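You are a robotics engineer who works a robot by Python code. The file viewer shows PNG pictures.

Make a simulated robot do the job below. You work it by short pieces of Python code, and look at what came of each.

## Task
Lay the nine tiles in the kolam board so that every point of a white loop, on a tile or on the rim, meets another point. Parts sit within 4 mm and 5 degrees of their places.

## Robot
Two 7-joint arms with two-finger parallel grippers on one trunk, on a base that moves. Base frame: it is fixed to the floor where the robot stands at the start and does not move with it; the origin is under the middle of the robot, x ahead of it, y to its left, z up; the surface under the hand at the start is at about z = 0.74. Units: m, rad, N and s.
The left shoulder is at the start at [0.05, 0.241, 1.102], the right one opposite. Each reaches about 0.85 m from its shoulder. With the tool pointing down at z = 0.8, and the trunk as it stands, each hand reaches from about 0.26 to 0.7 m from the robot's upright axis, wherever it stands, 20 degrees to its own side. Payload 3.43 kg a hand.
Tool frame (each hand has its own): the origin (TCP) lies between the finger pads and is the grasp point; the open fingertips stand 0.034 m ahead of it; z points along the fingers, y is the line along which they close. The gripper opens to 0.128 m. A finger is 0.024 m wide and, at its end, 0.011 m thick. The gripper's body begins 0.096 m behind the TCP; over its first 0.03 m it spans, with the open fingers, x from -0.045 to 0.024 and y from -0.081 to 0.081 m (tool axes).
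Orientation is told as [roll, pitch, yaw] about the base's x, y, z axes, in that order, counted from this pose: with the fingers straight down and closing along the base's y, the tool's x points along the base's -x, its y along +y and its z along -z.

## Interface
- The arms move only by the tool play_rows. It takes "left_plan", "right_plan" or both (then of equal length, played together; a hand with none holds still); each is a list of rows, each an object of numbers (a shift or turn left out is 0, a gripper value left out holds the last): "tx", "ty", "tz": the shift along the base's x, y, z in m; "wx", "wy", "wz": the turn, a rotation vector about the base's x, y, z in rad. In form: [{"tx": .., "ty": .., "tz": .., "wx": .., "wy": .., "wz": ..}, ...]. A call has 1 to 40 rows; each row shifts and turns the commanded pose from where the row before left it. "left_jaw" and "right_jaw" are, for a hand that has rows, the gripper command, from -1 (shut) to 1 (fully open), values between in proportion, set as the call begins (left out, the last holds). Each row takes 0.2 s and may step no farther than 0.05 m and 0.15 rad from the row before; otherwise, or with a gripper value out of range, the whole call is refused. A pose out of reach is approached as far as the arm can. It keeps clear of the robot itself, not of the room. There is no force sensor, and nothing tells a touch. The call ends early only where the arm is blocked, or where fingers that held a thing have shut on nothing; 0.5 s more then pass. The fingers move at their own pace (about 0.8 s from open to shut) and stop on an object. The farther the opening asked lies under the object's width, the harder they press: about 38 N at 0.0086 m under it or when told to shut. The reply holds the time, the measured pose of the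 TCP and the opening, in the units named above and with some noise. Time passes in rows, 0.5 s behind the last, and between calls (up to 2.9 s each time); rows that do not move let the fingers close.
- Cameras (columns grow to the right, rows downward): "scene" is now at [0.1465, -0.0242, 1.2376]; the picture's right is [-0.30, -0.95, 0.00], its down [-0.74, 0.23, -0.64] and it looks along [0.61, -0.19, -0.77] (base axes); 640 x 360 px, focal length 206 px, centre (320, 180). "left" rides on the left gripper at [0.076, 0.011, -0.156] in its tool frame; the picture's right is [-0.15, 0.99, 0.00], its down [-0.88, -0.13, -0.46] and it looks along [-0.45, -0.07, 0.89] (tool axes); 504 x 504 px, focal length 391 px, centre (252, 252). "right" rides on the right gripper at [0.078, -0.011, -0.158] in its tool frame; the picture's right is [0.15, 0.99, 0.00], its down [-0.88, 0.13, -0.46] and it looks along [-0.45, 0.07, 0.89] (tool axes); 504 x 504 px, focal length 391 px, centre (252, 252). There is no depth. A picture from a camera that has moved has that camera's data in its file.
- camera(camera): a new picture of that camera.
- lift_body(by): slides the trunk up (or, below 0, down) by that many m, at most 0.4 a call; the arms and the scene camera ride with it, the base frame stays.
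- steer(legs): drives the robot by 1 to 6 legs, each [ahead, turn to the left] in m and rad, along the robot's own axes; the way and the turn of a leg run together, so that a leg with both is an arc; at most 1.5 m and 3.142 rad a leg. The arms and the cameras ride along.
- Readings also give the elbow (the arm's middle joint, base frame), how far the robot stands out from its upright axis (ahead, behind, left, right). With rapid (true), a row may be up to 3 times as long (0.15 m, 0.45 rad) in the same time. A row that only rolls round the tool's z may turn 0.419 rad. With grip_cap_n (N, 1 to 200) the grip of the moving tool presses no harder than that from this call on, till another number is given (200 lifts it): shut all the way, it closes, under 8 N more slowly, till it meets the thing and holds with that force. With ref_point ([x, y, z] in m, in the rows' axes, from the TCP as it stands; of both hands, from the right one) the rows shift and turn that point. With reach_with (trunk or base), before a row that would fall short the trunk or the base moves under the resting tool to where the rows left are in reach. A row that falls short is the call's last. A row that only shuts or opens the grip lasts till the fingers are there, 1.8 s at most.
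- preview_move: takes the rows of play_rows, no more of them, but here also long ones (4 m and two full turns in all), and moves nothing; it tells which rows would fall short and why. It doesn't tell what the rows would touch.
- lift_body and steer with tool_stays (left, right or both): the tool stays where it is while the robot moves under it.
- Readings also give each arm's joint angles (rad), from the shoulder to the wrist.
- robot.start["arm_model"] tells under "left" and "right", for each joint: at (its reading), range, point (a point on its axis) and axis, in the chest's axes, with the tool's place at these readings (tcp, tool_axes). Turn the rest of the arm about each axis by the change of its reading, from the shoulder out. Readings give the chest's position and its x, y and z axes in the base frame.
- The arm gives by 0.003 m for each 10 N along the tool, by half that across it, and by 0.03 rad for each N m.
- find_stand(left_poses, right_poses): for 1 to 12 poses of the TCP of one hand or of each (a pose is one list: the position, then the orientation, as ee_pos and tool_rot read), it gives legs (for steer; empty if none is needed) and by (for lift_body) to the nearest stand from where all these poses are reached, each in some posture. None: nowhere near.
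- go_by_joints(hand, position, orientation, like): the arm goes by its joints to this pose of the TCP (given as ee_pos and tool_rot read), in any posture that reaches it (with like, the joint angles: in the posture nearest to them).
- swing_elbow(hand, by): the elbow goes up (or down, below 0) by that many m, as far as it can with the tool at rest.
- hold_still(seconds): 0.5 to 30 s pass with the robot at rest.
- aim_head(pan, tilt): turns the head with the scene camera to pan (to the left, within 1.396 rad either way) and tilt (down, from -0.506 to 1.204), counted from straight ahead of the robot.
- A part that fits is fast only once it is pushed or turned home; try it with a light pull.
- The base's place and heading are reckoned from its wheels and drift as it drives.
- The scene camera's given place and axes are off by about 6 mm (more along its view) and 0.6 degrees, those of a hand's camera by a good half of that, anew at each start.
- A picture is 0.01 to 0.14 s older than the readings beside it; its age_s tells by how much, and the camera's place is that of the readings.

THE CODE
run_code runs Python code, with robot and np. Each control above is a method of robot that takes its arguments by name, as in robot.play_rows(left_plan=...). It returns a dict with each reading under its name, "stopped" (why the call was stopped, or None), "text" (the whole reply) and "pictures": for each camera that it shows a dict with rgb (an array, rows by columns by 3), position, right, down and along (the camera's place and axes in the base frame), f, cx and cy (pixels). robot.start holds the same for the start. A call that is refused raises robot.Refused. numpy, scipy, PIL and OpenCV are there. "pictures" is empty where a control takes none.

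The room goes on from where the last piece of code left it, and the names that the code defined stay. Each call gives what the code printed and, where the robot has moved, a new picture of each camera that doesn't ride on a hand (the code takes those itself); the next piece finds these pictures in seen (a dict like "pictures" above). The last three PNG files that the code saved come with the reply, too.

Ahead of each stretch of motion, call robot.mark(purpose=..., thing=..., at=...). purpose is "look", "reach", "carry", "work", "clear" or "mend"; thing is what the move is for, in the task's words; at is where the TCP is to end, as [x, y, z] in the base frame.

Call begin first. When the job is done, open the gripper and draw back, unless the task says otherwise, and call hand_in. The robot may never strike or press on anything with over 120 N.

Request:
begin()

```text
The code runs in /workdir/runs/start0.
t: 0.0
left_ee_pos: [0.4339, 0.0797, 1.0558]
left_tool_rot: [-0.002, 0.003, 0.0]
left_grip_width: 0.1281
left_joint angles: [1.796, 0.382, -1.257, 1.587, -1.339, 1.958, -1.859]
left_elbow: [0.335, 0.3356, 1.1726]
right_ee_pos: [0.3838, -0.3312, 0.9937]
right_tool_rot: [0.0, -0.002, 0.0]
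right_grip_width: 0.1282
right_joint angles: [-0.384, 2.155, 0.527, 1.976, -1.045, 1.428, -2.51]
right_elbow: [0.1344, -0.4917, 1.2631]
trunk travel left (down, up): [-0.273, 0.128]
robot x, y, heading: [-0.0012, -0.0026, 0.004]
stands out: [0.478, 0.28, 0.406, 0.569]
chest position: [-0.0012, -0.0003, 1.1025]
chest axes: [[1.0, 0.0, 0.0], [0.0, 1.0, 0.0], [0.0, 0.0, 1.0]]
head pan, tilt: [-0.305, 0.881]
at 0 s; pictures: scene
```

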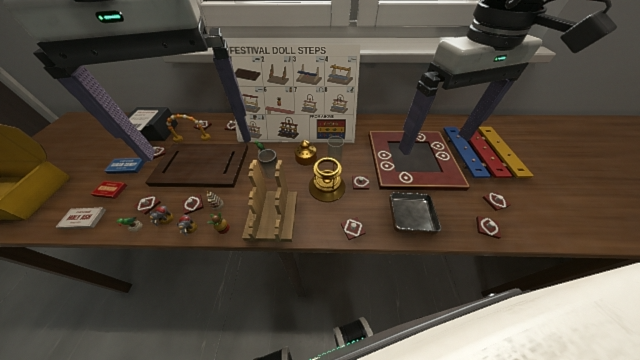

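```python
from PIL import Image
import cv2, json
print(robot.start.keys())
def save(p,name,scale=1):
    im=Image.fromarray(p['rgb'])
    if scale!=1: im=im.resize((int(im.width*scale),int(im.height*scale)),Image.LANCZOS)
    im.save(name)
P={}
for c in ['scene','left','right']:
    r=robot.camera(camera=c)
    p=r['pictures'][c]; P[c]=p
    print({k:v for k,v in p.items() if k!='rgb'})
    save(p,c+'0.png',3 if c=='scene' else 2)
print(r['text'])
print(robot.start['arm_model'])
```

```text
dict_keys(['stopped', 'text', 't', 'left_ee_pos', 'left_tool_rot', 'left_grip_width', 'left_joint angles', 'left_elbow', 'right_ee_pos', 'right_tool_rot', 'right_grip_width', 'right_joint angles', 'right_elbow', 'trunk travel left (down, up)', 'robot x, y, heading', 'stands out', 'chest position', 'chest axes', 'head pan, tilt', 'pictures', 'arm_model'])
{'position': array([ 0.1465, -0.0242,  1.2376]), 'right': array([-0.3009, -0.9536,  0.    ]), 'down': array([-0.7357,  0.2322, -0.6362]), 'along': array([ 0.6067, -0.1915, -0.7715]), 'f': 205.7, 'cx': 320.0, 'cy': 180.0, 'age_s': 0.024}
{'position': array([0.3561, 0.0914, 1.2108]), 'right': array([0.1458, 0.9893, 0.0016]), 'down': array([ 0.8802, -0.1305,  0.4562]), 'along': array([ 0.4515, -0.0651, -0.8899]), 'f': 390.6, 'cx': 252.0, 'cy': 252.0, 'age_s': 0.039}
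{'position': array([ 0.3066, -0.3428,  1.1518]), 'right': array([-1.475e-01,  9.890e-01, -5.000e-04]), 'down': array([0.8803, 0.1315, 0.456 ]), 'along': array([ 0.451 ,  0.0667, -0.89  ]), 'f': 390.6, 'cx': 252.0, 'cy': 252.0, 'age_s': 0.039}
taken
{'left': {'at': [1.79577, 0.3831, -1.25576, 1.58616, -1.33884, 1.95826, -1.8593], 'range': [[-1.15192, 2.96706], [-0.40143, 2.56563], [-2.56563, 2.56563], [0.03491, 2.51327], [-2.86234, 2.86234], [-2.00713, 2.00713], [-3.00197, 3.00197]], 'point': [[0.05, 0.1767, 0.0], [0.05, 0.2411, 0.0], [0.1341, 0.2759, 0.0192], [0.3358, 0.3394, 0.0718], [0.3793, 0.2614, 0.1123], [0.433, 0.0803, 0.1894], [0.433, 0.0803, 0.1344]], 'axis': [[0.0, -1.0, 0.0], [-0.2231, 0.0, 0.9748], [-0.9042, -0.3737, -0.2069], [0.325, -0.2873, -0.901], [-0.2634, 0.8875, -0.378], [0.9587, 0.2845, 0.0], [0.0, 0.0002, 1.0]], 'slides': [False, False, False, False, False, False, False], 'tcp': [0.433, 0.0803, -0.0466], 'tool_axes': [[-1.0, 0.0001, 0.0], [0.0001, 1.0, -0.0002], [0.0, -0.0002, -1.0]]}, 'right': {'at': [-0.3831, 2.15566, 0.52657, 1.97624, -1.0458, 1.4282, -2.50996], 'range': [[-1.15192, 2.96706], [-0.40143, 2.56563], [-2.56563, 2.56563], [0.03491, 2.51327], [-2.86234, 2.86234], [-2.00713, 2.00713], [-3.00197, 3.00197]], 'point': [[0.05, -0.1768, 0.0], [0.05, -0.2412, 0.0], [0.0692, -0.3187, 0.0476], [0.1331, -0.4941, 0.1601], [0.2212, -0.4512, 0.1564], [0.3843, -0.3321, 0.1275], [0.3844, -0.3321, 0.0725]], 'axis': [[0.0, -1.0, 0.0], [-0.9275, 0.0, 0.3738], [0.2064, -0.8338, 0.5121], [-0.1967, 0.4773, 0.8564], [0.7994, 0.5838, -0.1417], [-0.5898, 0.8075, -0.0004], [0.0005, 0.0, -1.0]], 'slides': [False, False, False, False, False, False, False], 'tcp': [0.3844, -0.3321, -0.1085], 'tool_axes': [[-1.0, 0.0007, -0.0005], [0.0007, 1.0, 0.0], [0.0005, 0.0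, -1.0]]}}
at 0 s; pictures: scene0.png, left0.png, right0.png
```

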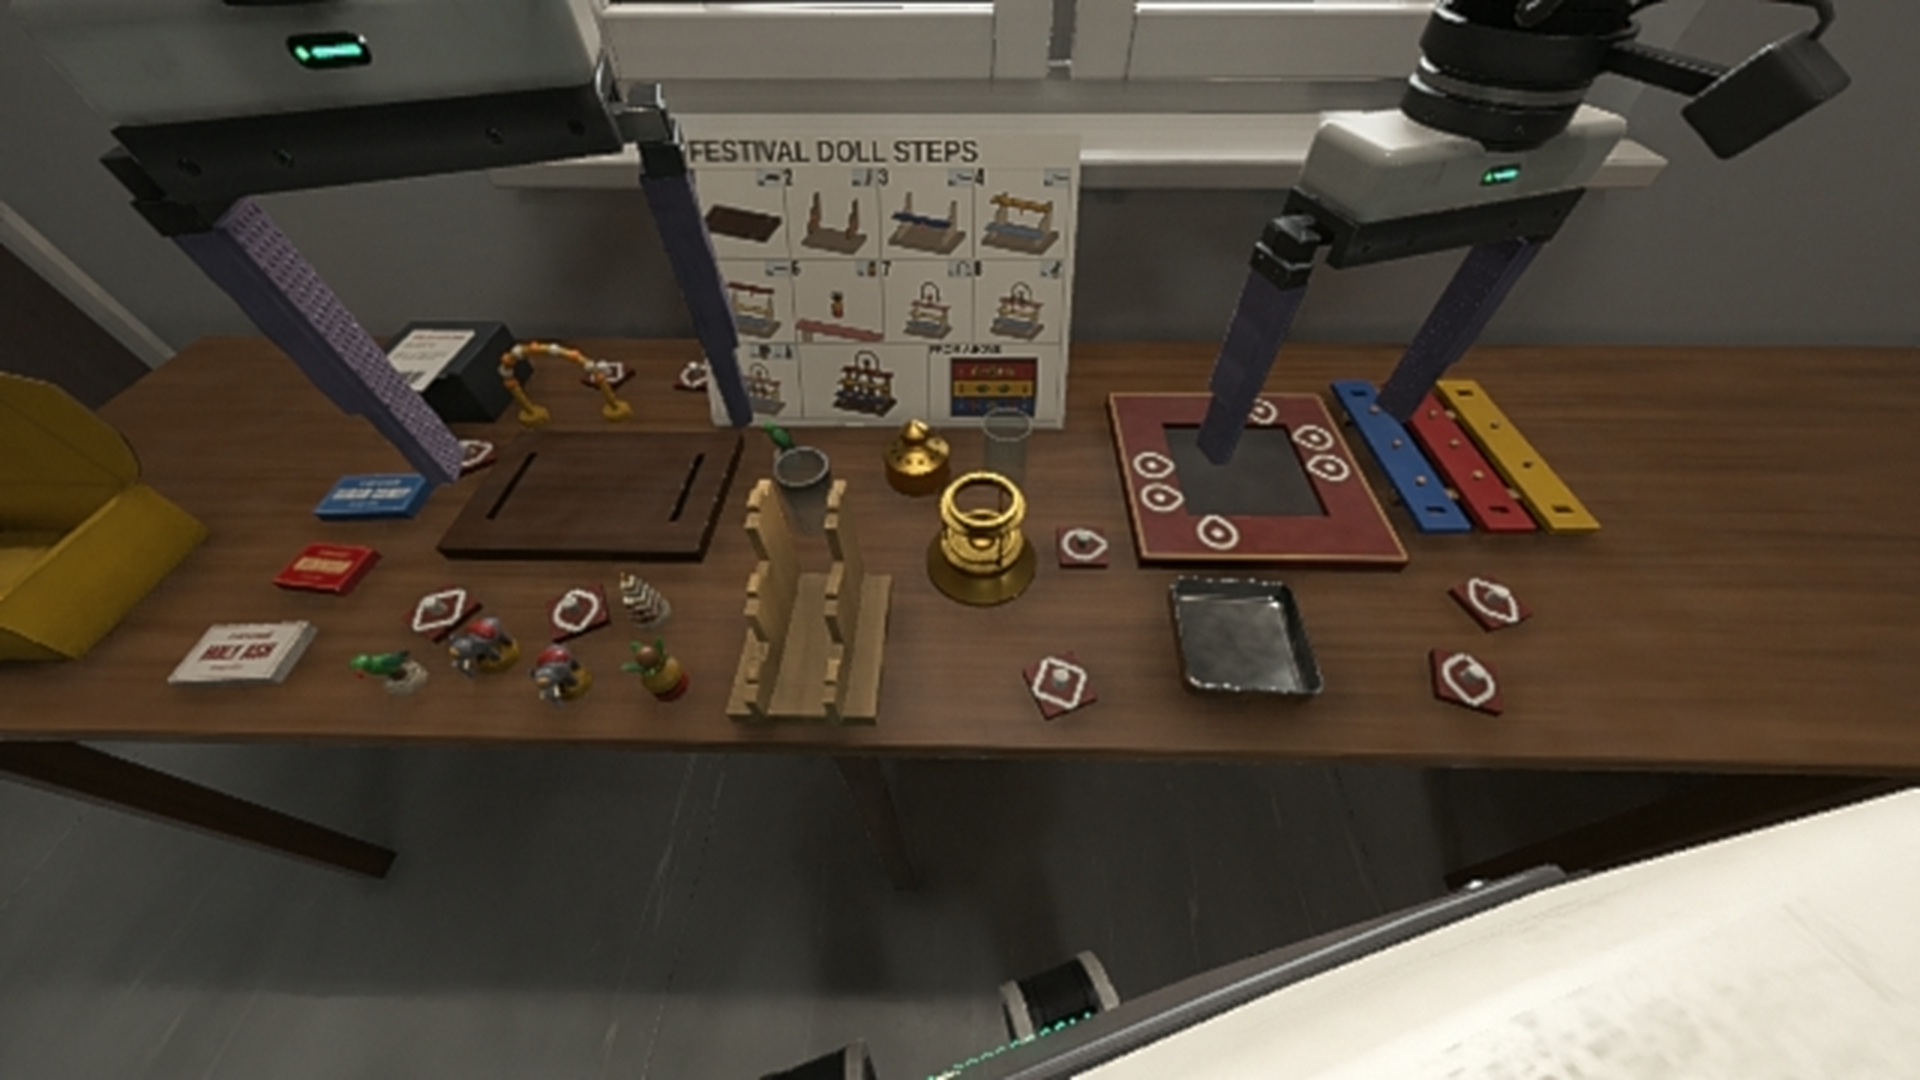

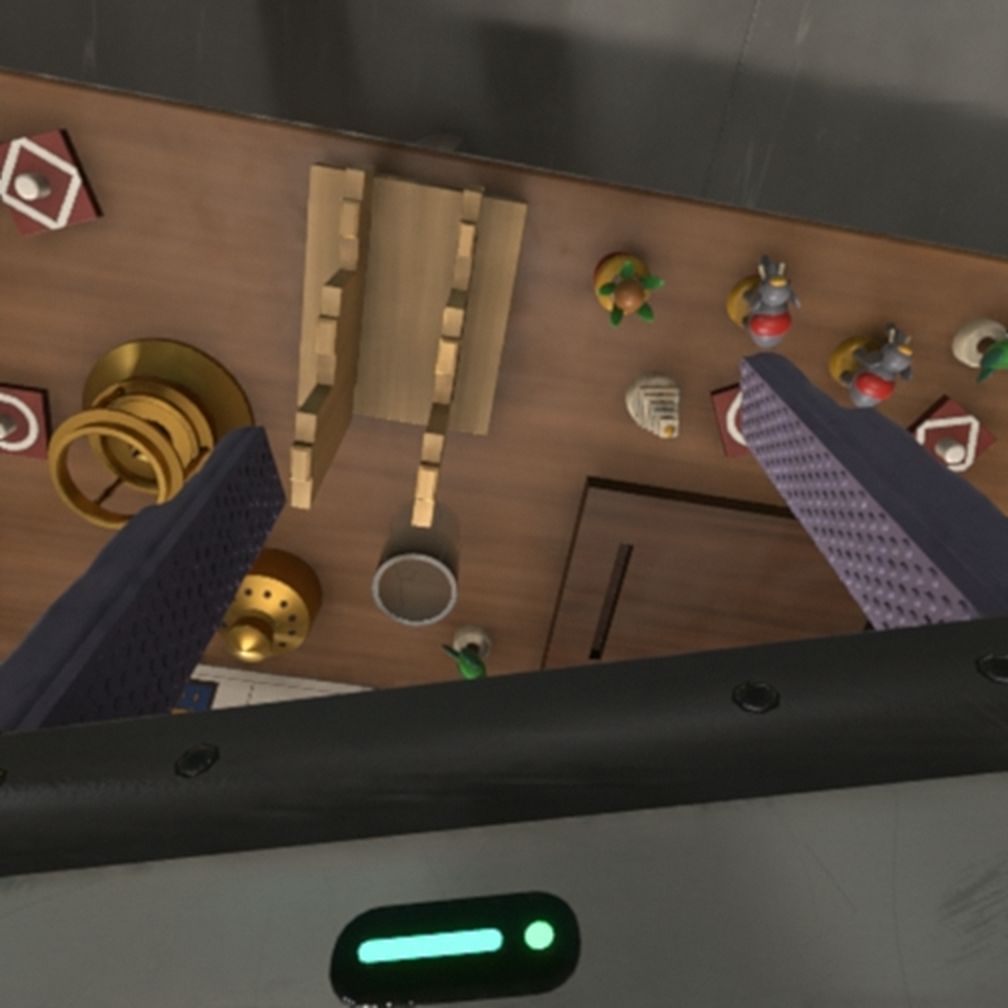

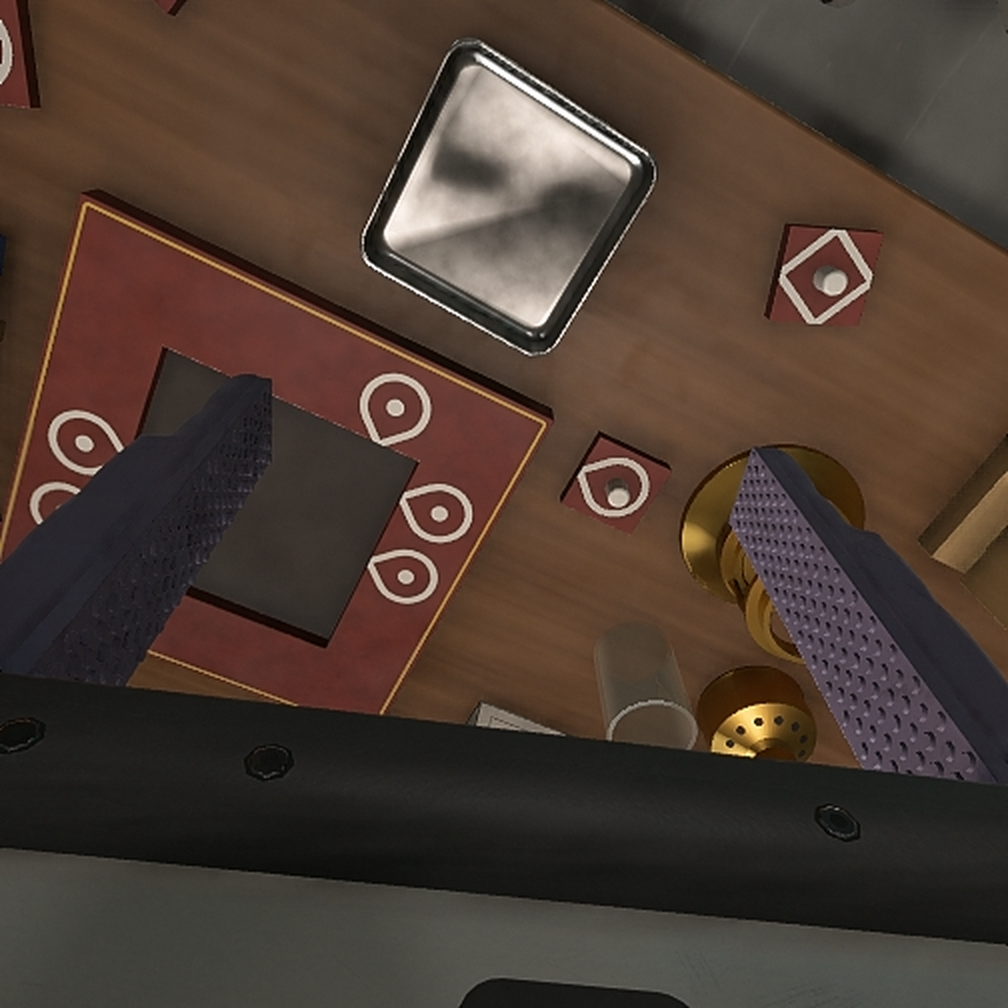

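```python
def ray(p,u,v):
    d=p['along']+p['right']*(u-p['cx'])/p['f']+p['down']*(v-p['cy'])/p['f']
    return d
def onz(p,u,v,z):
    d=ray(p,u,v); t=(z-p['position'][2])/d[2]
    return p['position']+t*d
def proj(p,X):
    X=np.asarray(X,float); d=X-p['position']
    zz=d@p['along']
    return np.stack([p['cx']+p['f']*(d@p['right'])/zz, p['cy']+p['f']*(d@p['down'])/zz],-1)
def ortho(p,c,half,z,res,rot=0.0):
    # image up = +x (rotated by rot), image left = +y
    hx,hy=half if hasattr(half,'__len__') else (half,half)
    nx=int(round(2*hx/res)); ny=int(round(2*hy/res))
    a=hx-(np.arange(nx)+.5)*res; b=hy-(np.arange(ny)+.5)*res
    A,B=np.meshgrid(a,b,indexing='ij')
    X=c[0]+A*np.cos(rot)-B*np.sin(rot); Y=c[1]+A*np.sin(rot)+B*np.cos(rot)
    uv=proj(p,np.stack([X,Y,np.full_like(X,z)],-1))-0.5
    return cv2.remap(p['rgb'],uv[...,0].astype(np.float32),uv[...,1].astype(np.float32),cv2.INTER_CUBIC)
S=P['scene']
tp={'A':(1083,546),'B':(1060,685),'C':(1490,602),'D':(1466,680),'E':(443,612),'F':(578,610),'G':(470,452),'H':(610,373),'I':(695,377)}
for k,(u,v) in tp.items(): print(k,onz(S,u/3,v/3,0.747).round(3))
for (u,v) in [(1107,394),(1320,394),(1407,562),(1140,559),(1163,424),(1288,424),(1328,515),(1188,515)]: print(onz(S,u/3,v/3,0.75).round(3))
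print('table edge',[onz(S,u/3,v/3,0.74).round(3) for u,v in [(0,732),(1900,768),(205,338),(1900,347)]])
o=ortho(S,(0.5,-0.05),(0.4,0.7),0.745,0.001)
Image.fromarray(o).save('o.png')
o=ortho(P['right'],(0.42,-0.35),(0.25,0.3),0.748,0.0005)
Image.fromarray(o).save('o2.png')
o=ortho(P['left'],(0.5,0.05),(0.25,0.3),0.748,0.0005)
Image.fromarray(o).save('o3.png')
```

```text
A [ 0.487 -0.263  0.747]
B [ 0.352 -0.179  0.747]
C [ 0.308 -0.604  0.747]
D [ 0.25  -0.517  0.747]
E [0.595 0.344 0.747]
F [0.559 0.223 0.747]
G [0.832 0.36  0.747]
H [0.946 0.21  0.747]
I [0.903 0.103 0.747]
[ 0.703 -0.396  0.75 ]
[ 0.622 -0.655  0.75 ]
[ 0.369 -0.561  0.75 ]
[ 0.452 -0.309  0.75 ]
[ 0.63  -0.435  0.75 ]
[ 0.584 -0.579  0.75 ]
[ 0.445 -0.527  0.75 ]
[ 0.49  -0.386  0.75 ]
table edge [array([0.581, 0.676, 0.74 ]), array([ 0.085, -0.795,  0.74 ]), array([1.22, 0.77, 0.74]), array([ 0.475, -1.516,  0.74 ])]
at 0 s; pictures: o.png, o2.png, o3.png
```

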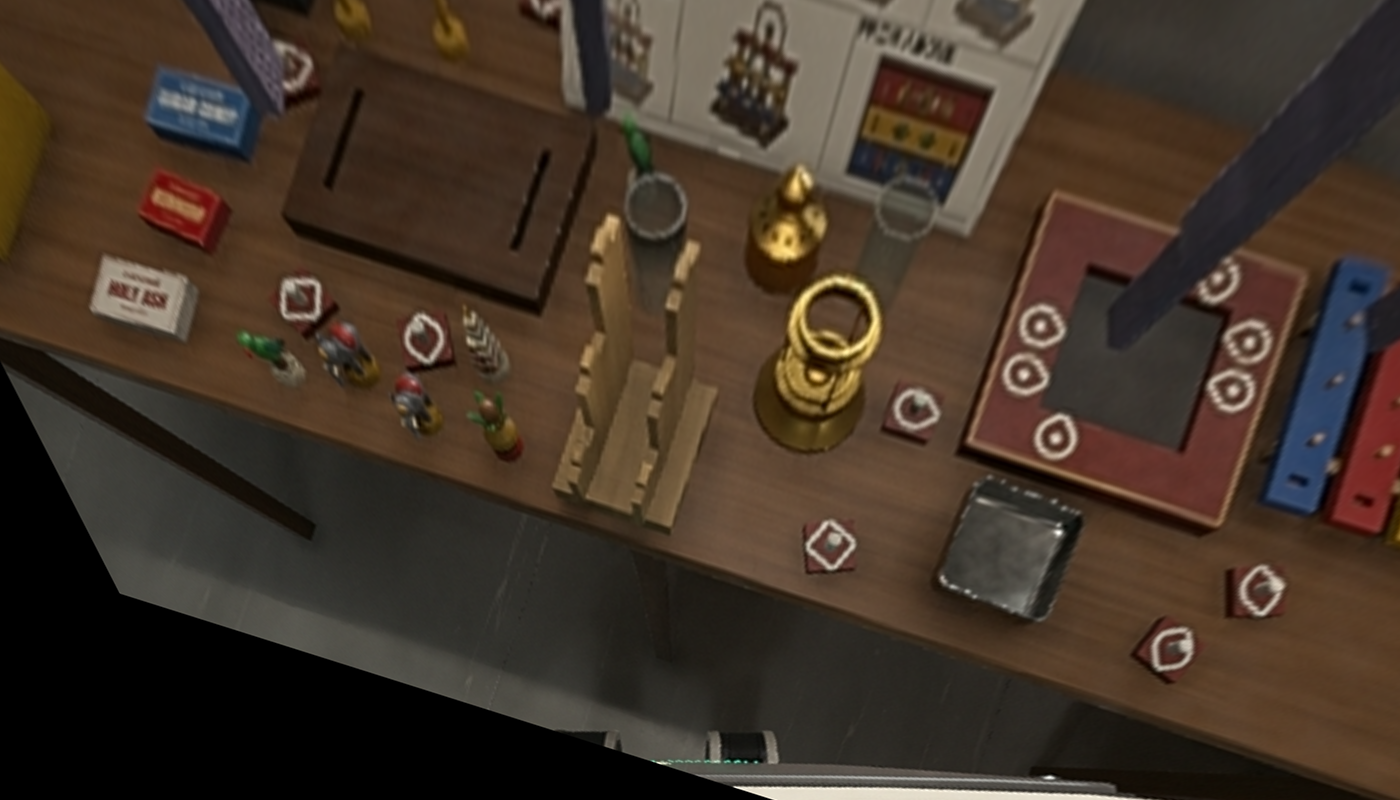

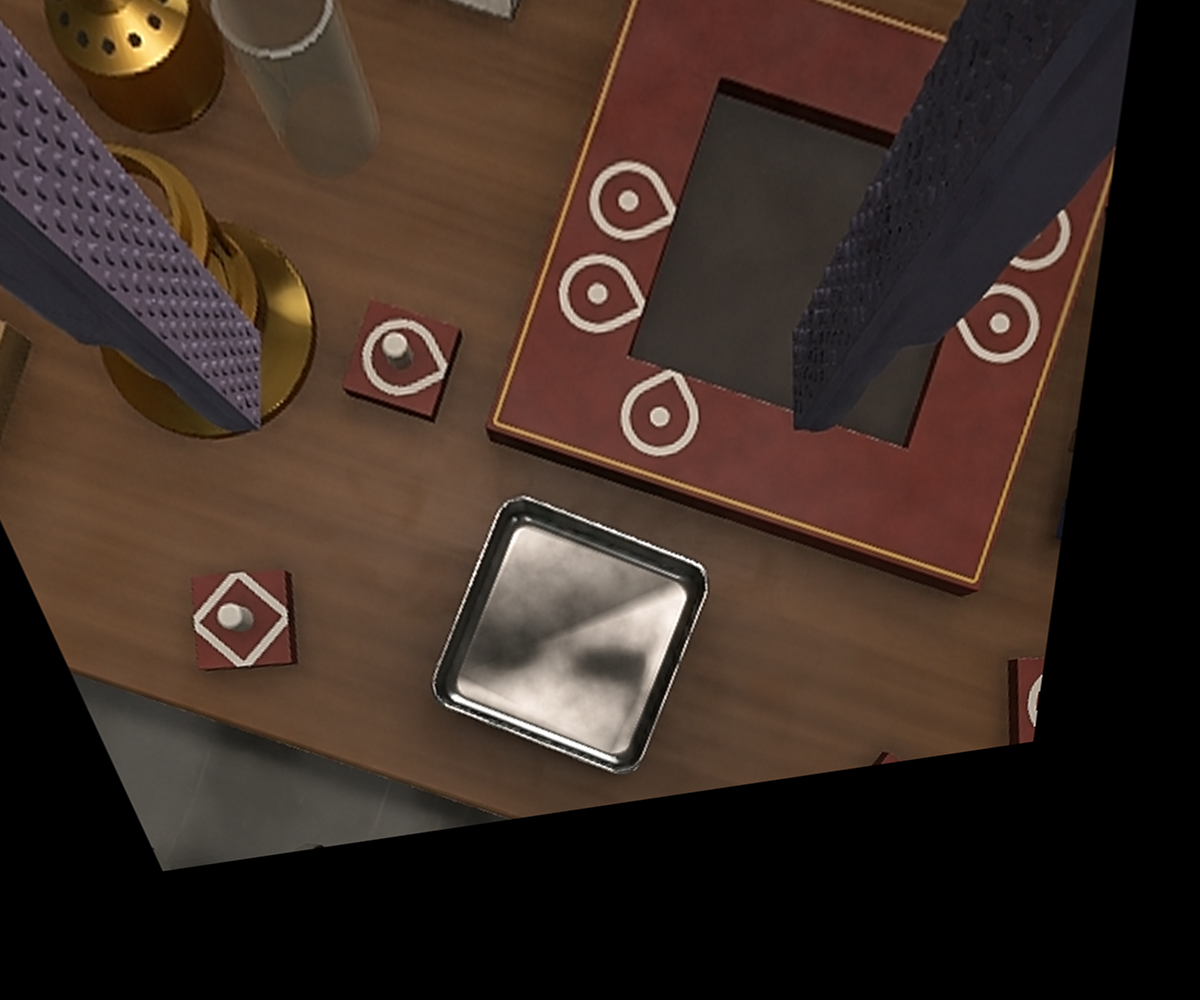

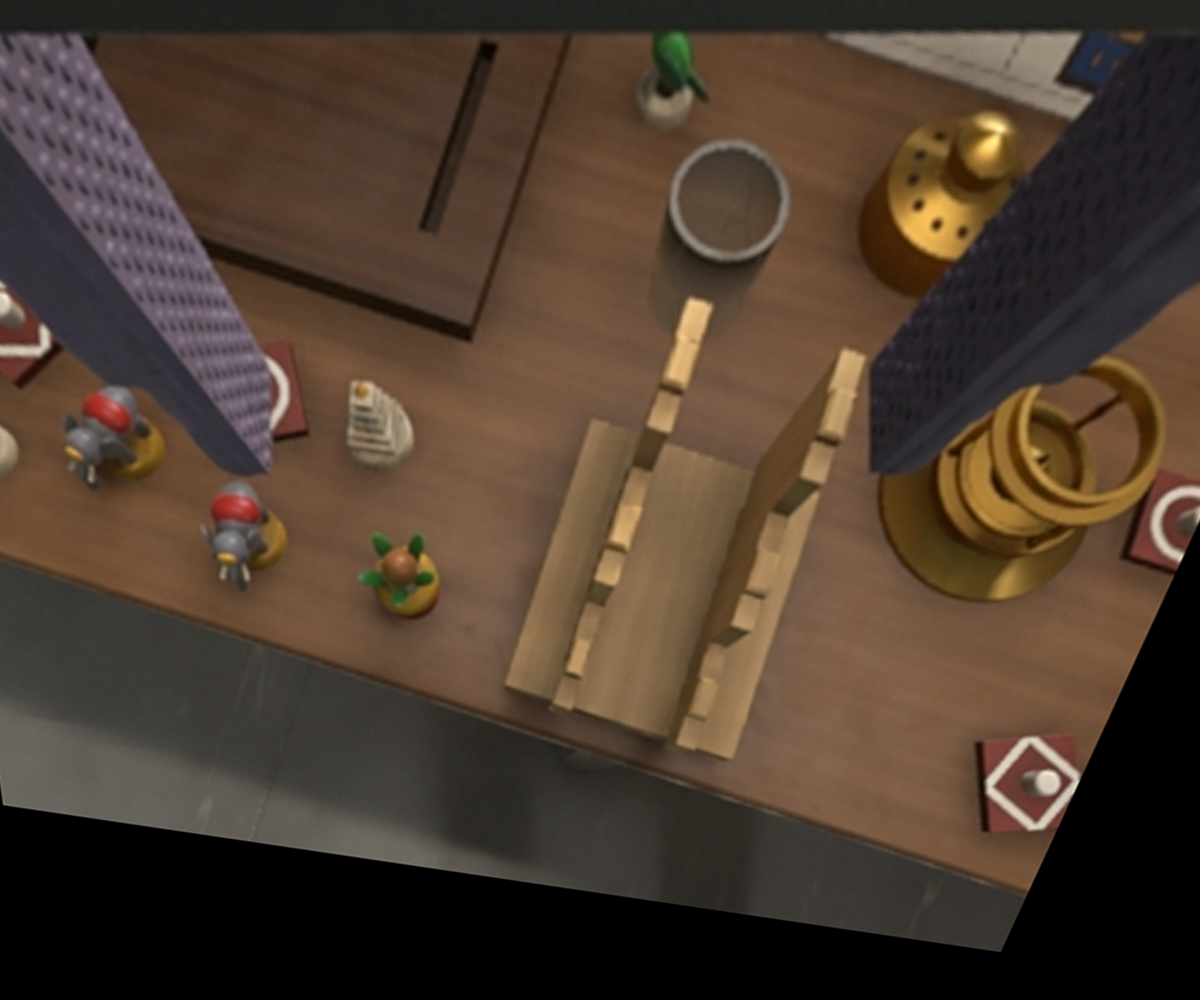

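```python
def tri(obs):
    A=np.zeros((3,3)); b=np.zeros(3)
    for p,u,v in obs:
        d=ray(p,u,v); d/=np.linalg.norm(d); M=np.eye(3)-np.outer(d,d); A+=M; b+=M@p['position']
    X=np.linalg.solve(A,b)
    return X,[np.round(proj(p,X)-[u,v],1) for p,u,v in obs]
TH=-0.322
def uv(X): return np.array([X[0]*np.cos(TH)+X[1]*np.sin(TH),-X[0]*np.sin(TH)+X[1]*np.cos(TH)]+list(X[2:]))
def xy(U): return np.array([U[0]*np.cos(TH)-U[1]*np.sin(TH),U[0]*np.sin(TH)+U[1]*np.cos(TH)]+list(U[2:]))
def avg(c,n=6):
    ps=[robot.camera(camera=c)['pictures'][c] for i in range(n)]
    p=dict(ps[0]); p['rgb']=np.mean([q['rgb'] for q in ps],0).round().astype(np.uint8)
    for k in ['position','right','down','along']: p[k]=np.mean([q[k] for q in ps],0)
    return p
S=avg('scene',10); L=avg('left'); R=avg('right')
S0,L0,R0=S,L,R
for n,o in {'frameL':[(L,211,261),(S,768/3,482/3)],'frameR':[(L,150,252),(S,838/3,482/3)],'lamp':[(L,59,233.5),(S,983/3,501/3)],'glass':[(R,326,367),(S,1007/3,425/3)],
  'knobB':[(L,14.5,93),(R,416,141),(S,1061/3,675/3)],'cup':[(L,207,294),(S,801/3,467/3)],'tower':[(L,335,215),(S,622/3,574/3)],'ele':[(L,385,163),(S,552/3,655/3)],
  'boardcorner':[(R,275.5,210),(S,1140/3,560/3)],'belltip':[(L,123,326),(S,915/3,420/3)]}.items():
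    X,e=tri(o); print(n,uv(X).round(3),e)
for u,v in [(712,425),(1063,428),(535,415),(618,412),(495,420),(440,556),(703,560),(742,440)]: print((u,v),uv(onz(S,u/3,v/3,0.74)).round(3))
im=Image.fromarray(S['rgb'])
im.crop((110,90,270,240)).resize((1280,1200),Image.BICUBIC).save('c1.png')
im.crop((330,110,530,250)).resize((1400,980),Image.BICUBIC).save('c2.png')
T={k:onz(S,u/3,v/3,0.747) for k,(u,v) in tp.items()}
ims=[ortho(S,T[k],0.045,0.747,0.00025,TH) for k in 'ABCDEFGHI']
Image.fromarray(np.vstack([np.hstack(ims[i:i+3]) for i in (0,3,6)])).save('c3.png')
```

```text
frameL [0.498 0.189 0.876] [array([-3.7,  3.3]), array([-1.3,  1.5])]
frameR [0.497 0.131 0.879] [array([-3.3,  3.2]), array([-1.1,  1.4])]
lamp [0.53  0.014 0.817] [array([-6.6,  5.6]), array([-1.9,  2.7])]
glass [ 0.637 -0.016  0.828] [array([-0.1, -0. ]), array([ 0., -0.])]
knobB [ 0.394 -0.051  0.757] [array([-5.3,  0.8]), array([-2.2, -3.1]), array([-3. ,  0.1])]
cup [0.578 0.189 0.816] [array([-3.2,  3.1]), array([-1.1,  1.4])]
tower [0.448 0.314 0.819] [array([-1.6,  1.1]), array([-0.7,  0.5])]
ele [0.39  0.361 0.788] [array([-0.2,  0.1]), array([-0.1,  0.1])]
boardcorner [ 0.517 -0.142  0.767] [array([-0.7, -3.8]), array([-0.8, -1.1])]
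belltip [0.658 0.085 0.806] [array([-5.2,  5.4]), array([-1.5,  2.5])]
(712, 425) [0.736 0.339 0.74 ]
(1063, 428) [ 0.737 -0.094  0.74 ]
(535, 415) [0.751 0.567 0.74 ]
(618, 412) [0.759 0.465 0.74 ]
(495, 420) [0.741 0.612 0.74 ]
(440, 556) [0.527 0.562 0.74 ]
(703, 560) [0.526 0.291 0.74 ]
(742, 440) [0.709 0.296 0.74 ]
at 0 s; pictures: c1.png, c2.png, c3.png
```

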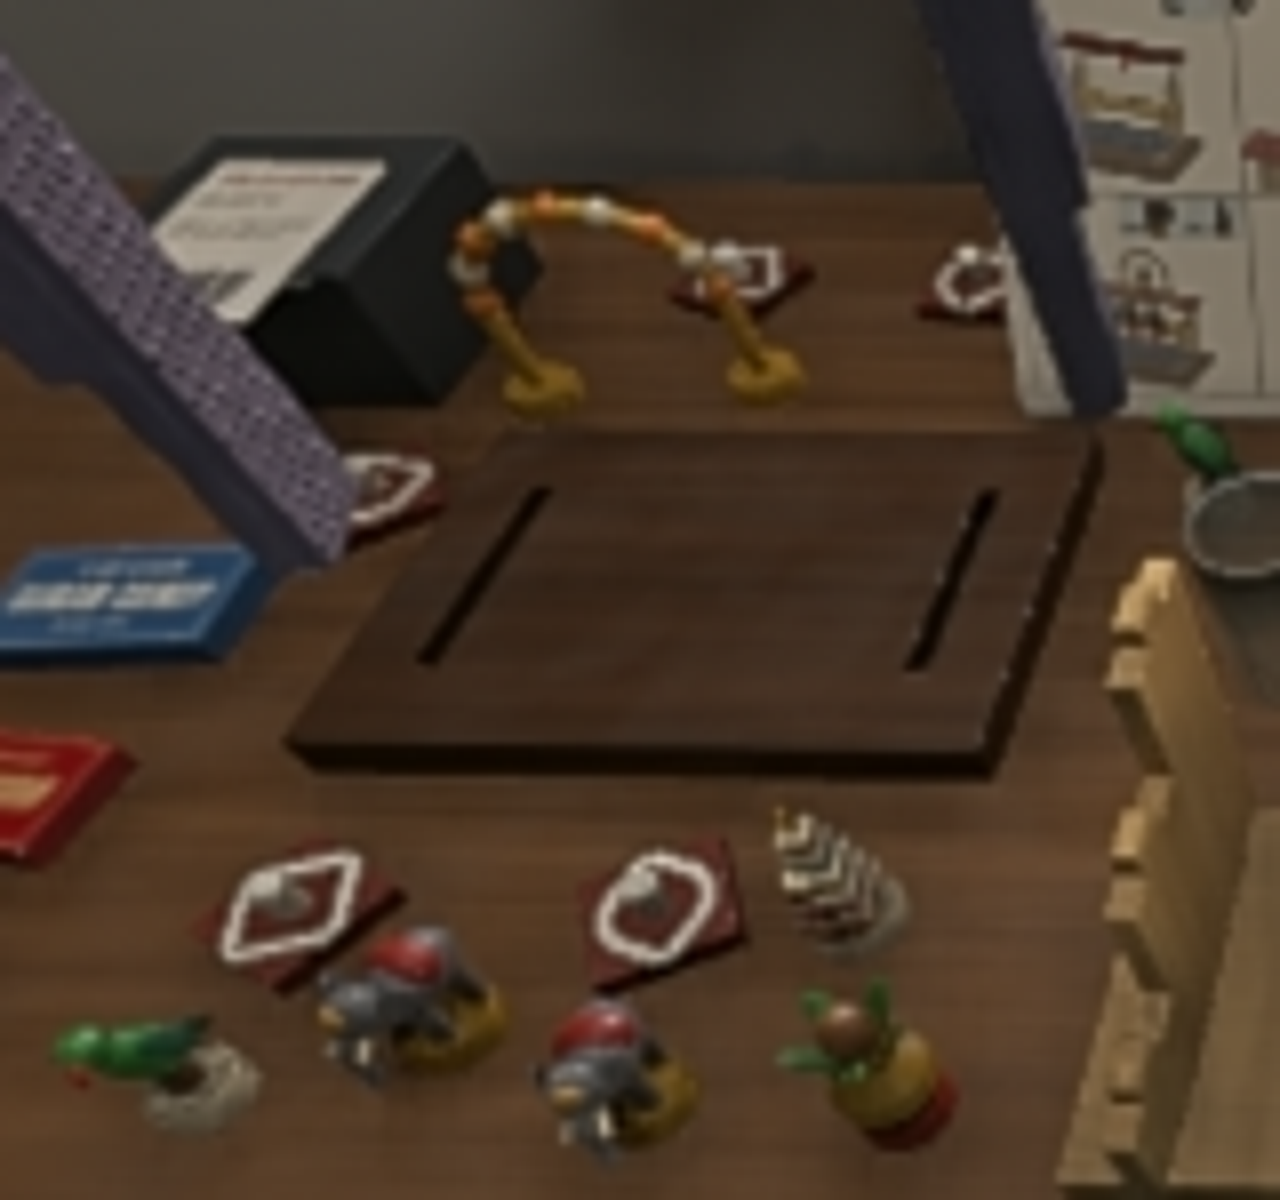

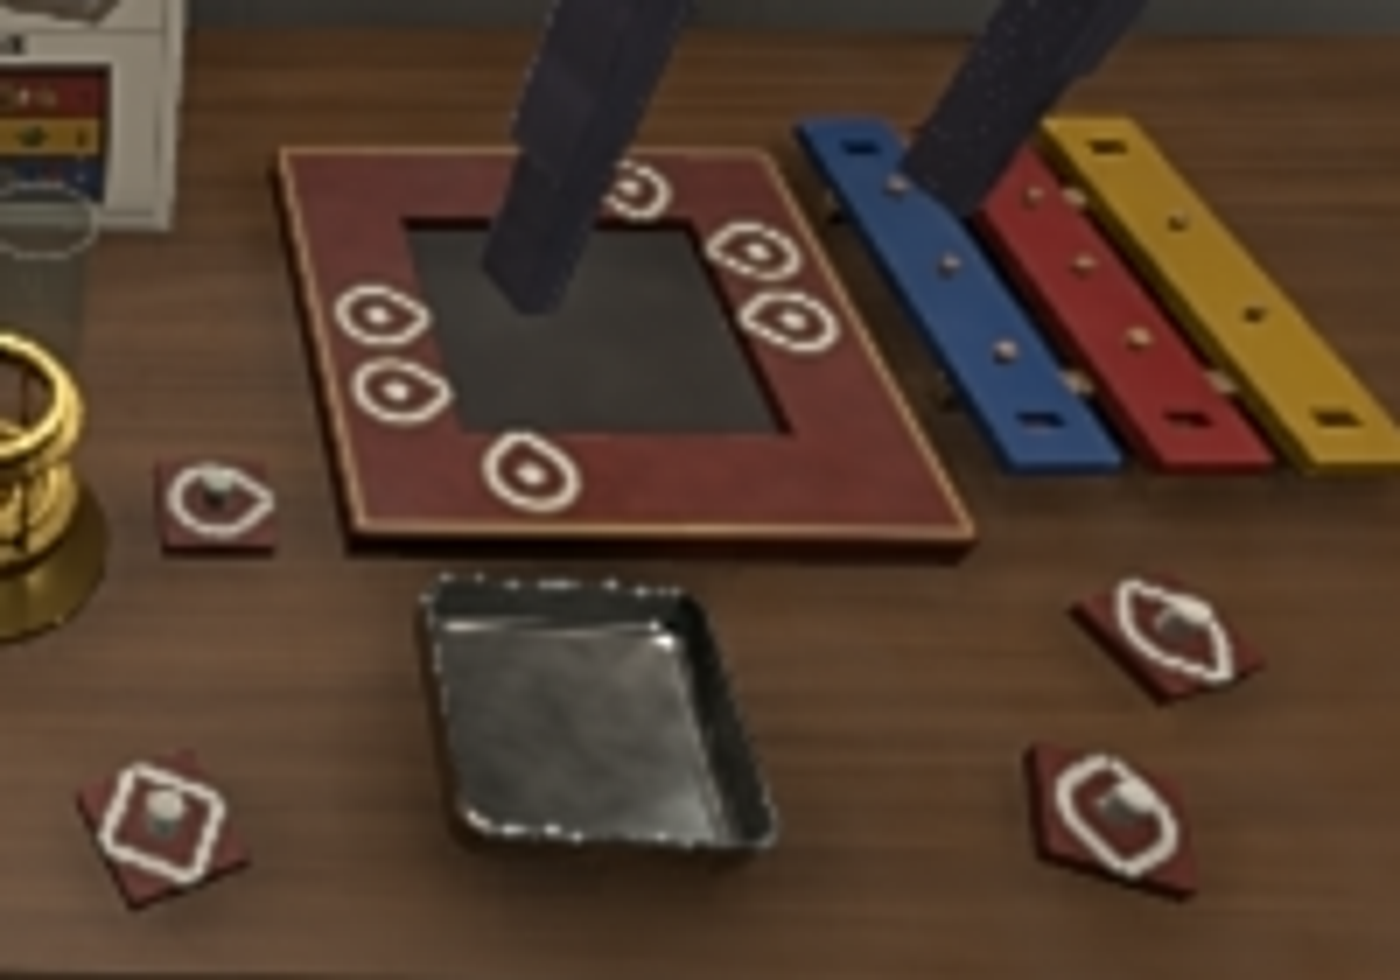

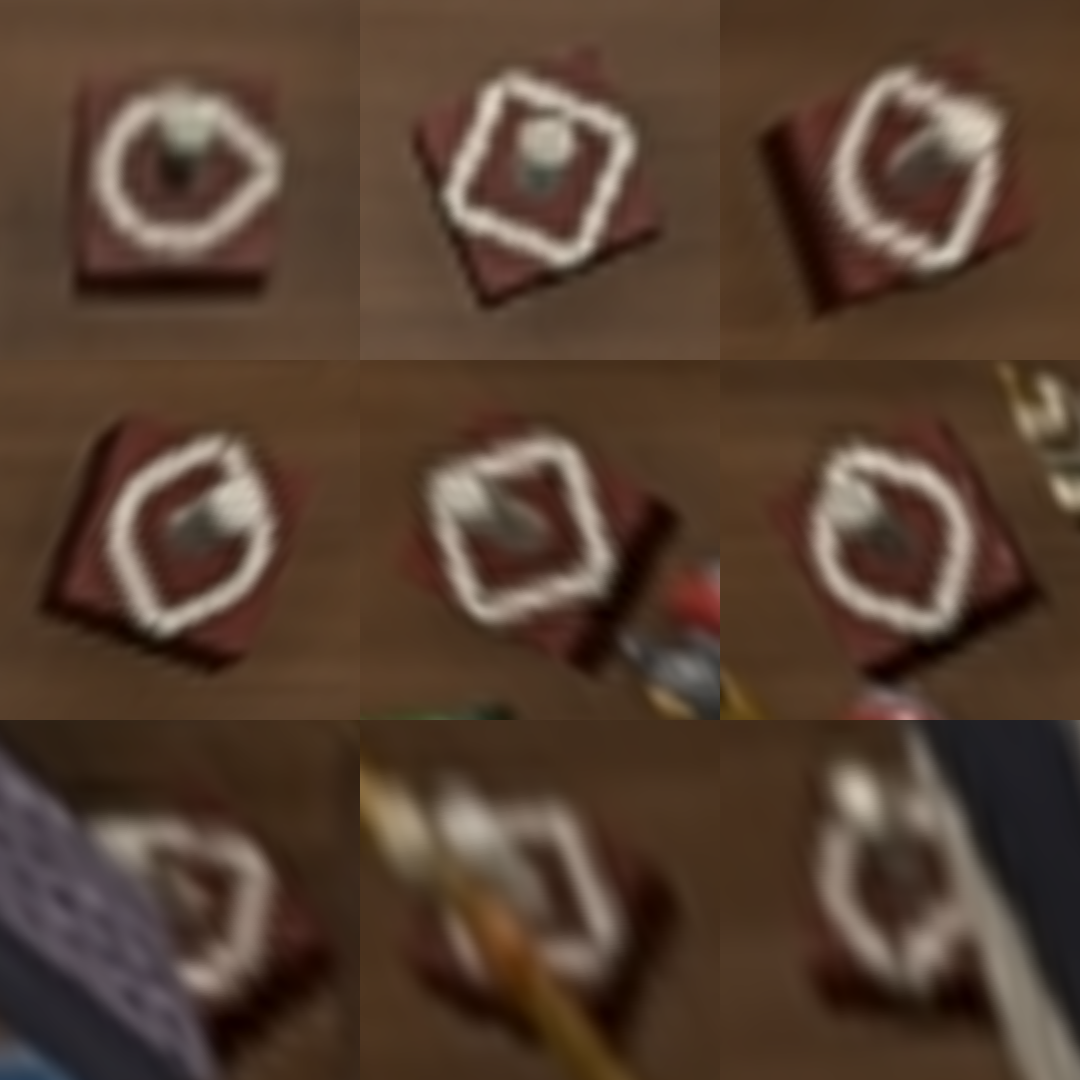

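```python
import itertools, collections
# dirs: 0=far(+u),1=left(+v),2=near,3=right
def typ(s):
    n=sum(s)
    if n==2: return '2o' if s[0]==s[2] else '2a'
    return str(n)
sols=[]
for bits in itertools.product([0,1],repeat=12):
    Hh=[[0,bits[0],bits[1],1],[1,bits[2],bits[3],1],[1,bits[4],bits[5],0]]
    V=[[0,0,1],list(bits[6:9]),list(bits[9:12]),[1,0,0]]
    g=[[(V[r][c],Hh[r][c],V[r+1][c],Hh[r][c+1]) for c in range(3)] for r in range(3)]
    cnt=collections.Counter(typ(s) for row in g for s in row)
    sols.append((g,cnt))
need=collections.Counter({'1':1,'4':2,'3':1,'2o':2})
for g,cnt in sols:
    if not (need-cnt): print([[typ(s) for s in row] for row in g],dict(cnt-need))
o=ortho(L,T['E'],0.045,0.747,0.0002,TH); o2=ortho(L,T['F'],0.045,0.747,0.0002,TH)
Image.fromarray(np.hstack([o,o2])).save('c1.png')
from scipy.spatial.transform import Rotation as Rot
from scipy.optimize import least_squares
AM=robot.start['arm_model']
def fk(h,q):
    m=AM[h]; Rm=np.eye(3); t=np.zeros(3); pts=[]
    for i in range(7):
        a=np.array(m['axis'][i]); a/=np.linalg.norm(a); p=np.array(m['point'][i])
        pts.append(Rm@p+t)
        Ri=Rot.from_rotvec(a*(q[i]-m['at'][i])).as_matrix()
        t=Rm@(p-Ri@p)+t; Rm=Rm@Ri
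    return Rm@np.array(m['tcp'])+t, Rm@np.array(m['tool_axes']).T, pts
print(fk('right',AM['right']['at'])[:2])
for u,v in [(1060,1000),(820,1065),(905,885),(390,865),(1450,880)]: print(onz(S,u/3,v/3,0.1).round(3),uv(onz(S,u/3,v/3,0.0)).round(3))
for z in (0.95,1.0,1.05): print(z,uv(onz(S,1080/3,135/3,z)).round(3),uv(onz(S,1668/3,160/3,z)).round(3))
for u,v in [(205,338),(1900,347),(0,732),(1900,768)]: print(uv(onz(S,u/3,v/3,0.74)).round(3))
```

```text
[['1', '0', '2a'], ['4', '2o', '3'], ['4', '2o', '2a']] {'0': 1, '2a': 2}
[['1', '0', '3'], ['4', '2o', '3'], ['4', '2o', '1']] {'1': 1, '0': 1, '3': 1}
[['1', '0', '3'], ['4', '2o', '4'], ['4', '2o', '2a']] {'0': 1, '4': 1, '2a': 1}
[['1', '1', '2a'], ['4', '3', '2o'], ['4', '2o', '1']] {'1': 2, '2a': 1}
[['0', '1', '4'], ['2o', '2o', '4'], ['3', '1', '1']] {'0': 1, '1': 2}
[['1', '1', '3'], ['4', '2o', '2o'], ['4', '1', '0']] {'1': 2, '0': 1}
[['0', '1', '4'], ['2o', '2o', '4'], ['3', '2o', '2a']] {'0': 1, '2o': 1, '2a': 1}
[['0', '1', '4'], ['3', '2o', '3'], ['4', '2o', '1']] {'0': 1, '1': 1, '3': 1}
[['0', '1', '4'], ['3', '2o', '4'], ['4', '2o', '2a']] {'0': 1, '4': 1, '2a': 1}
[['1', '1', '3'], ['4', '2o', '2o'], ['4', '2o', '1']] {'1': 2, '2o': 1}
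[['1', '1', '3'], ['4', '2o', '3'], ['4', '2o', '2a']] {'1': 1, '3': 1, '2a': 1}
[['1', '1', '4'], ['3', '2o', '4'], ['3', '2o', '2a']] {'1': 1, '3': 1, '2a': 1}
[['1', '1', '4'], ['4', '2o', '3'], ['4', '2o', '1']] {'1': 2, '4': 1}
[['1', '2a', '3'], ['4', '3', '2o'], ['4', '2o', '1']] {'1': 1, '2a': 1, '3': 1}
[['1', '1', '3'], ['3', '2o', '4'], ['4', '2o', '2a']] {'1': 1, '3': 1, '2a': 1}
[['2a', '1', '2a'], ['4', '2o', '3'], ['4', '2o', '2a']] {'2a': 3}
[['2a', '1', '3'], ['4', '2o', '3'], ['4', '2o', '1']] {'2a': 1, '1': 1, '3': 1}
[['2a', '1', '3'], ['4', '2o', '4'], ['4', '2o', '2a']] {'2a': 2, '4': 1}
[['2a', '2a', '2a'], ['4', '3', '2o'], ['4', '2o', '1']] {'2a': 3}
[['1', '2o', '4'], ['2a', '0', '3'], ['4', '2o', '2a']] {'2a': 2, '0': 1}
[['2a', '2o', '4'], ['3', '0', '2a'], ['4', '2o', '1']] {'2a': 2, '0': 1}
[['1', '2o', '4'], ['1', '1', '4'], ['3', '2o', '2a']] {'1': 2, '2a': 1}
[['1', '2o', '4'], ['2a', '1', '3'], ['4', '2o', '1']] {'1': 2, '2a': 1}
[['2a', '2o', '4'], ['2a', '1', '4'], ['3', '2o', '2a']] {'2a': 3}
[['2a', '2o', '4'], ['3', '1', '3'], ['4', '2o', '1']] {'2a': 1, '3': 1, '1': 1}
[['2a', '2o', '4'], ['3', '1', '4'], ['4', '2o', '2a']] {'2a': 2, '4': 1}
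[['1', '2o', '4'], ['3', '1', '2a'], ['4', '2o', '1']] {'1': 2, '2a': 1}
[['1', '2o', '4'], ['3', '1', '3'], ['4', '2o', '2a']] {'1': 1, '3': 1, '2a': 1}
[['2a', '2o', '3'], ['4', '1', '1'], ['4', '2o', '1']] {'2a': 1, '1': 2}
[['2a', '2o', '3'], ['4', '1', '2a'], ['4', '2o', '2a']] {'2a': 3}
[['2a', '2o', '4'], ['4', '1', '3'], ['4', '2o', '2a']] {'2a': 2, '4': 1}
[['1', '2o', '4'], ['2o', '3', '4'], ['2a', '1', '1']] {'1': 2, '2a': 1}
[['1', '2o', '4'], ['3', '2o', '4'], ['3', '0', '1']] {'1': 1, '3': 1, '0': 1}
[['2a', '2o', '4'], ['3', '2o', '4'], ['2a', '0', '1']] {'2a': 2, '0': 1}
[['2a', '2o', '4'], ['4', '2o', '4'], ['3', '0', '1']] {'2a': 1, '4': 1, '0': 1}
[['1', '2o', '4'], ['2o', '3', '4'], ['2a', '2a', '2a']] {'2a': 3}
[['1', '2o', '4'], ['3', '2o', '4'], ['3', '1', '2a']] {'1': 1, '3': 1, '2a': 1}
[['2a', '2o', '4'], ['3', '2o', '4'], ['2a', '1', '2a']] {'2a': 3}
[['2a', '2o', '4'], ['4', '2o', '3'], ['3', '1', '1']] {'2a': 1, '3': 1, '1': 1}
[['2a', '2o', '4'], ['4', '2o', '4'], ['3', '1', '2a']] {'2a': 2, '4': 1}
[['1', '2o', '4'], ['2o', '2o', '4'], ['3', '1', '1']] {'1': 2, '2o': 1}
[['1', '2o', '4'], ['2o', '3', '4'], ['3', '2a', '1']] {'1': 1, '3': 1, '2a': 1}
[['1', '2o', '4'], ['3', '2o', '3'], ['4', '1', '0']] {'1': 1, '3': 1, '0': 1}
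[['1', '2o', '4'], ['3', '2o', '4'], ['4', '1', '1']] {'1': 2, '4': 1}
[['2a', '2o', '3'], ['4', '2o', '2o'], ['4', '1', '0']] {'2a': 1, '2o': 1, '0': 1}
[['2a', '2o', '3'], ['4', '2o', '3'], ['4', '1', '1']] {'2a': 1, '3': 1, '1': 1}
[['2a', '2o', '4'], ['3', '2o', '4'], ['3', '1', '1']] {'2a': 1, '3': 1, '1': 1}
[['2a', '2o', '4'], ['4', '2o', '3'], ['4', '1', '0']] {'2a': 1, '4': 1, '0': 1}
[['1', '2o', '4'], ['2o', '2o', '4'], ['3', '2o', '2a']] {'2o': 2, '2a': 1}
[['1', '2o', '4'], ['2o', '3', '4'], ['3', '3', '2a']] {'3': 2, '2a': 1}
[['1', '2o', '4'], ['3', '2o', '3'], ['4', '2o', '1']] {'1': 1, '2o': 1, '3': 1}
[['1', '2o', '4'], ['3', '2o', '4'], ['4', '2o', '2a']] {'2o': 1, '4': 1, '2a': 1}
[['1', '3', '4'], ['2o', '3', '4'], ['3', '2o', '2a']] {'3': 2, '2a': 1}
[['2a', '2o', '3'], ['4', '2o', '2o'], ['4', '2o', '1']] {'2a': 1, '2o': 2}
[['2a', '2o', '3'], ['4', '3', '2o'], ['4', '3', '1']] {'2a': 1, '3': 2}
[['2a', '2o', '4'], ['4', '2o', '3'], ['4', '2o', '1']] {'2a': 1, '2o': 1, '4': 1}
[['2a', '3', '3'], ['4', '3', '2o'], ['4', '2o', '1']] {'2a': 1, '3': 2}
(array([ 0.3844, -0.3321, -0.1085]), array([[-1.e+00,  7.e-04,  5.e-04],
       [ 7.e-04,  1.e+00,  0.e+00],
       [-5.e-04,  0.e+00, -1.e+00]]))
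[ 0.155 -0.182  0.1  ] [ 0.21  -0.137  0.   ]
[0.189 0.169 0.1  ] [0.124 0.237 0.   ]
[ 0.371 -0.001  0.1  ] [0.37  0.125 0.   ]
[0.658 0.81  0.1  ] [0.387 1.06  0.   ]
[ 0.108 -0.856  0.1  ] [ 0.394 -0.848 -0.   ]
0.95 [ 1.077 -0.119  0.95 ] [ 1.002 -0.832  0.95 ]
1.0 [ 0.916 -0.095  1.   ] [ 0.854 -0.683  1.   ]
1.05 [ 0.754 -0.07   1.05 ] [ 0.705 -0.534  1.05 ]
[0.914 1.117 0.74 ]
[ 0.931 -1.288  0.74 ]
[0.337 0.825 0.74 ]
[ 0.333 -0.727  0.74 ]
at 0 s; pictures: c1.png
```

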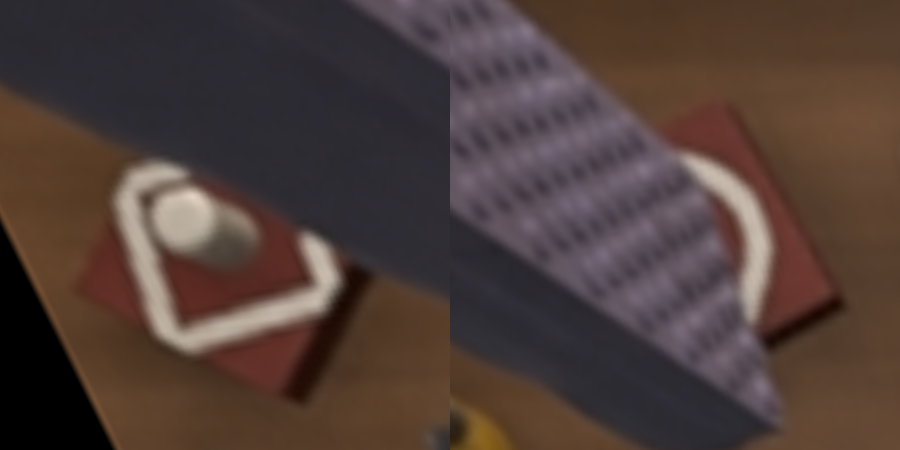

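```python
R0m=np.diag([-1.,1,-1])
def Rof(rpy): return Rot.from_euler('xyz',rpy).as_matrix()@R0m
def Rz(a): return Rot.from_euler('z',a).as_matrix()
def row(dp,dw): return dict(zip(['tx','ty','tz','wx','wy','wz'],[float(x) for x in list(dp)+list(dw)]))
st=robot.start
def emu(pts,u0):
    p=np.array(st['right_ee_pos']); y=0; rows=[]
    for (u,v,z,psi,v0) in pts:
        q=np.array([v-v0,-(u-u0),z]); yy=np.radians(psi-90)
        n=max(1,int(np.ceil(abs(yy-y)/1.0)))
        for i in range(n): rows.append(row((q-p)/n,[0,0,(yy-y)/n]))
        p=q;y=yy
    r=robot.preview_move(right_plan=rows); print(len(rows),r['text'])
    return r
for u0 in (0.05,):
    r=emu([(0.68,0.52,0.98,0,.3),(0.823,0.386,0.92,-90,.3),(0.823,0.386,0.785,-90,.3),(0.823,0.42,0.92,-90,.3),(0.6,0.3,0.97,-90,.3),(0.711,-0.333,0.9,-110,-.05),(0.711,-0.333,0.79,-110,-.05),(0.711,-0.333,0.95,-110,-.05),(0.62,0.1,0.97,-60,-.05),(0.459,0.39,0.95,-60,-.05),(0.459,0.39,0.785,-60,-.05),(0.454,0.516,0.785,-60,-.05)],u0)
print(r.keys())
for z in (0.74,0.8,0.85): print(uv(onz(S,205/3,530/3,z)).round(3),uv(onz(S,130/3,440/3,z)).round(3),uv(onz(S,80/3,657/3,z)).round(3))
```

```text
14 right hand would fall short: row 7, 8, 9, 10, 11 (row 7: joint 2, 6 at its end (1 is at the shoulder); short by 0.043 m and 0.0 rad; another posture of the arm reaches the last pose; with reach_with the robot looks for a place from which the rows are in reach)
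dict_keys(['stopped', 'text', 'right hand would fall short', 'pictures'])
[0.558 0.83  0.74 ] [0.697 1.034 0.74 ] [0.407 0.823 0.74 ]
[0.508 0.733 0.8  ] [0.631 0.912 0.8  ] [0.375 0.727 0.8  ]
[0.467 0.652 0.85 ] [0.575 0.81  0.85 ] [0.349 0.646 0.85 ]
at 0 s; pictures: scene
```

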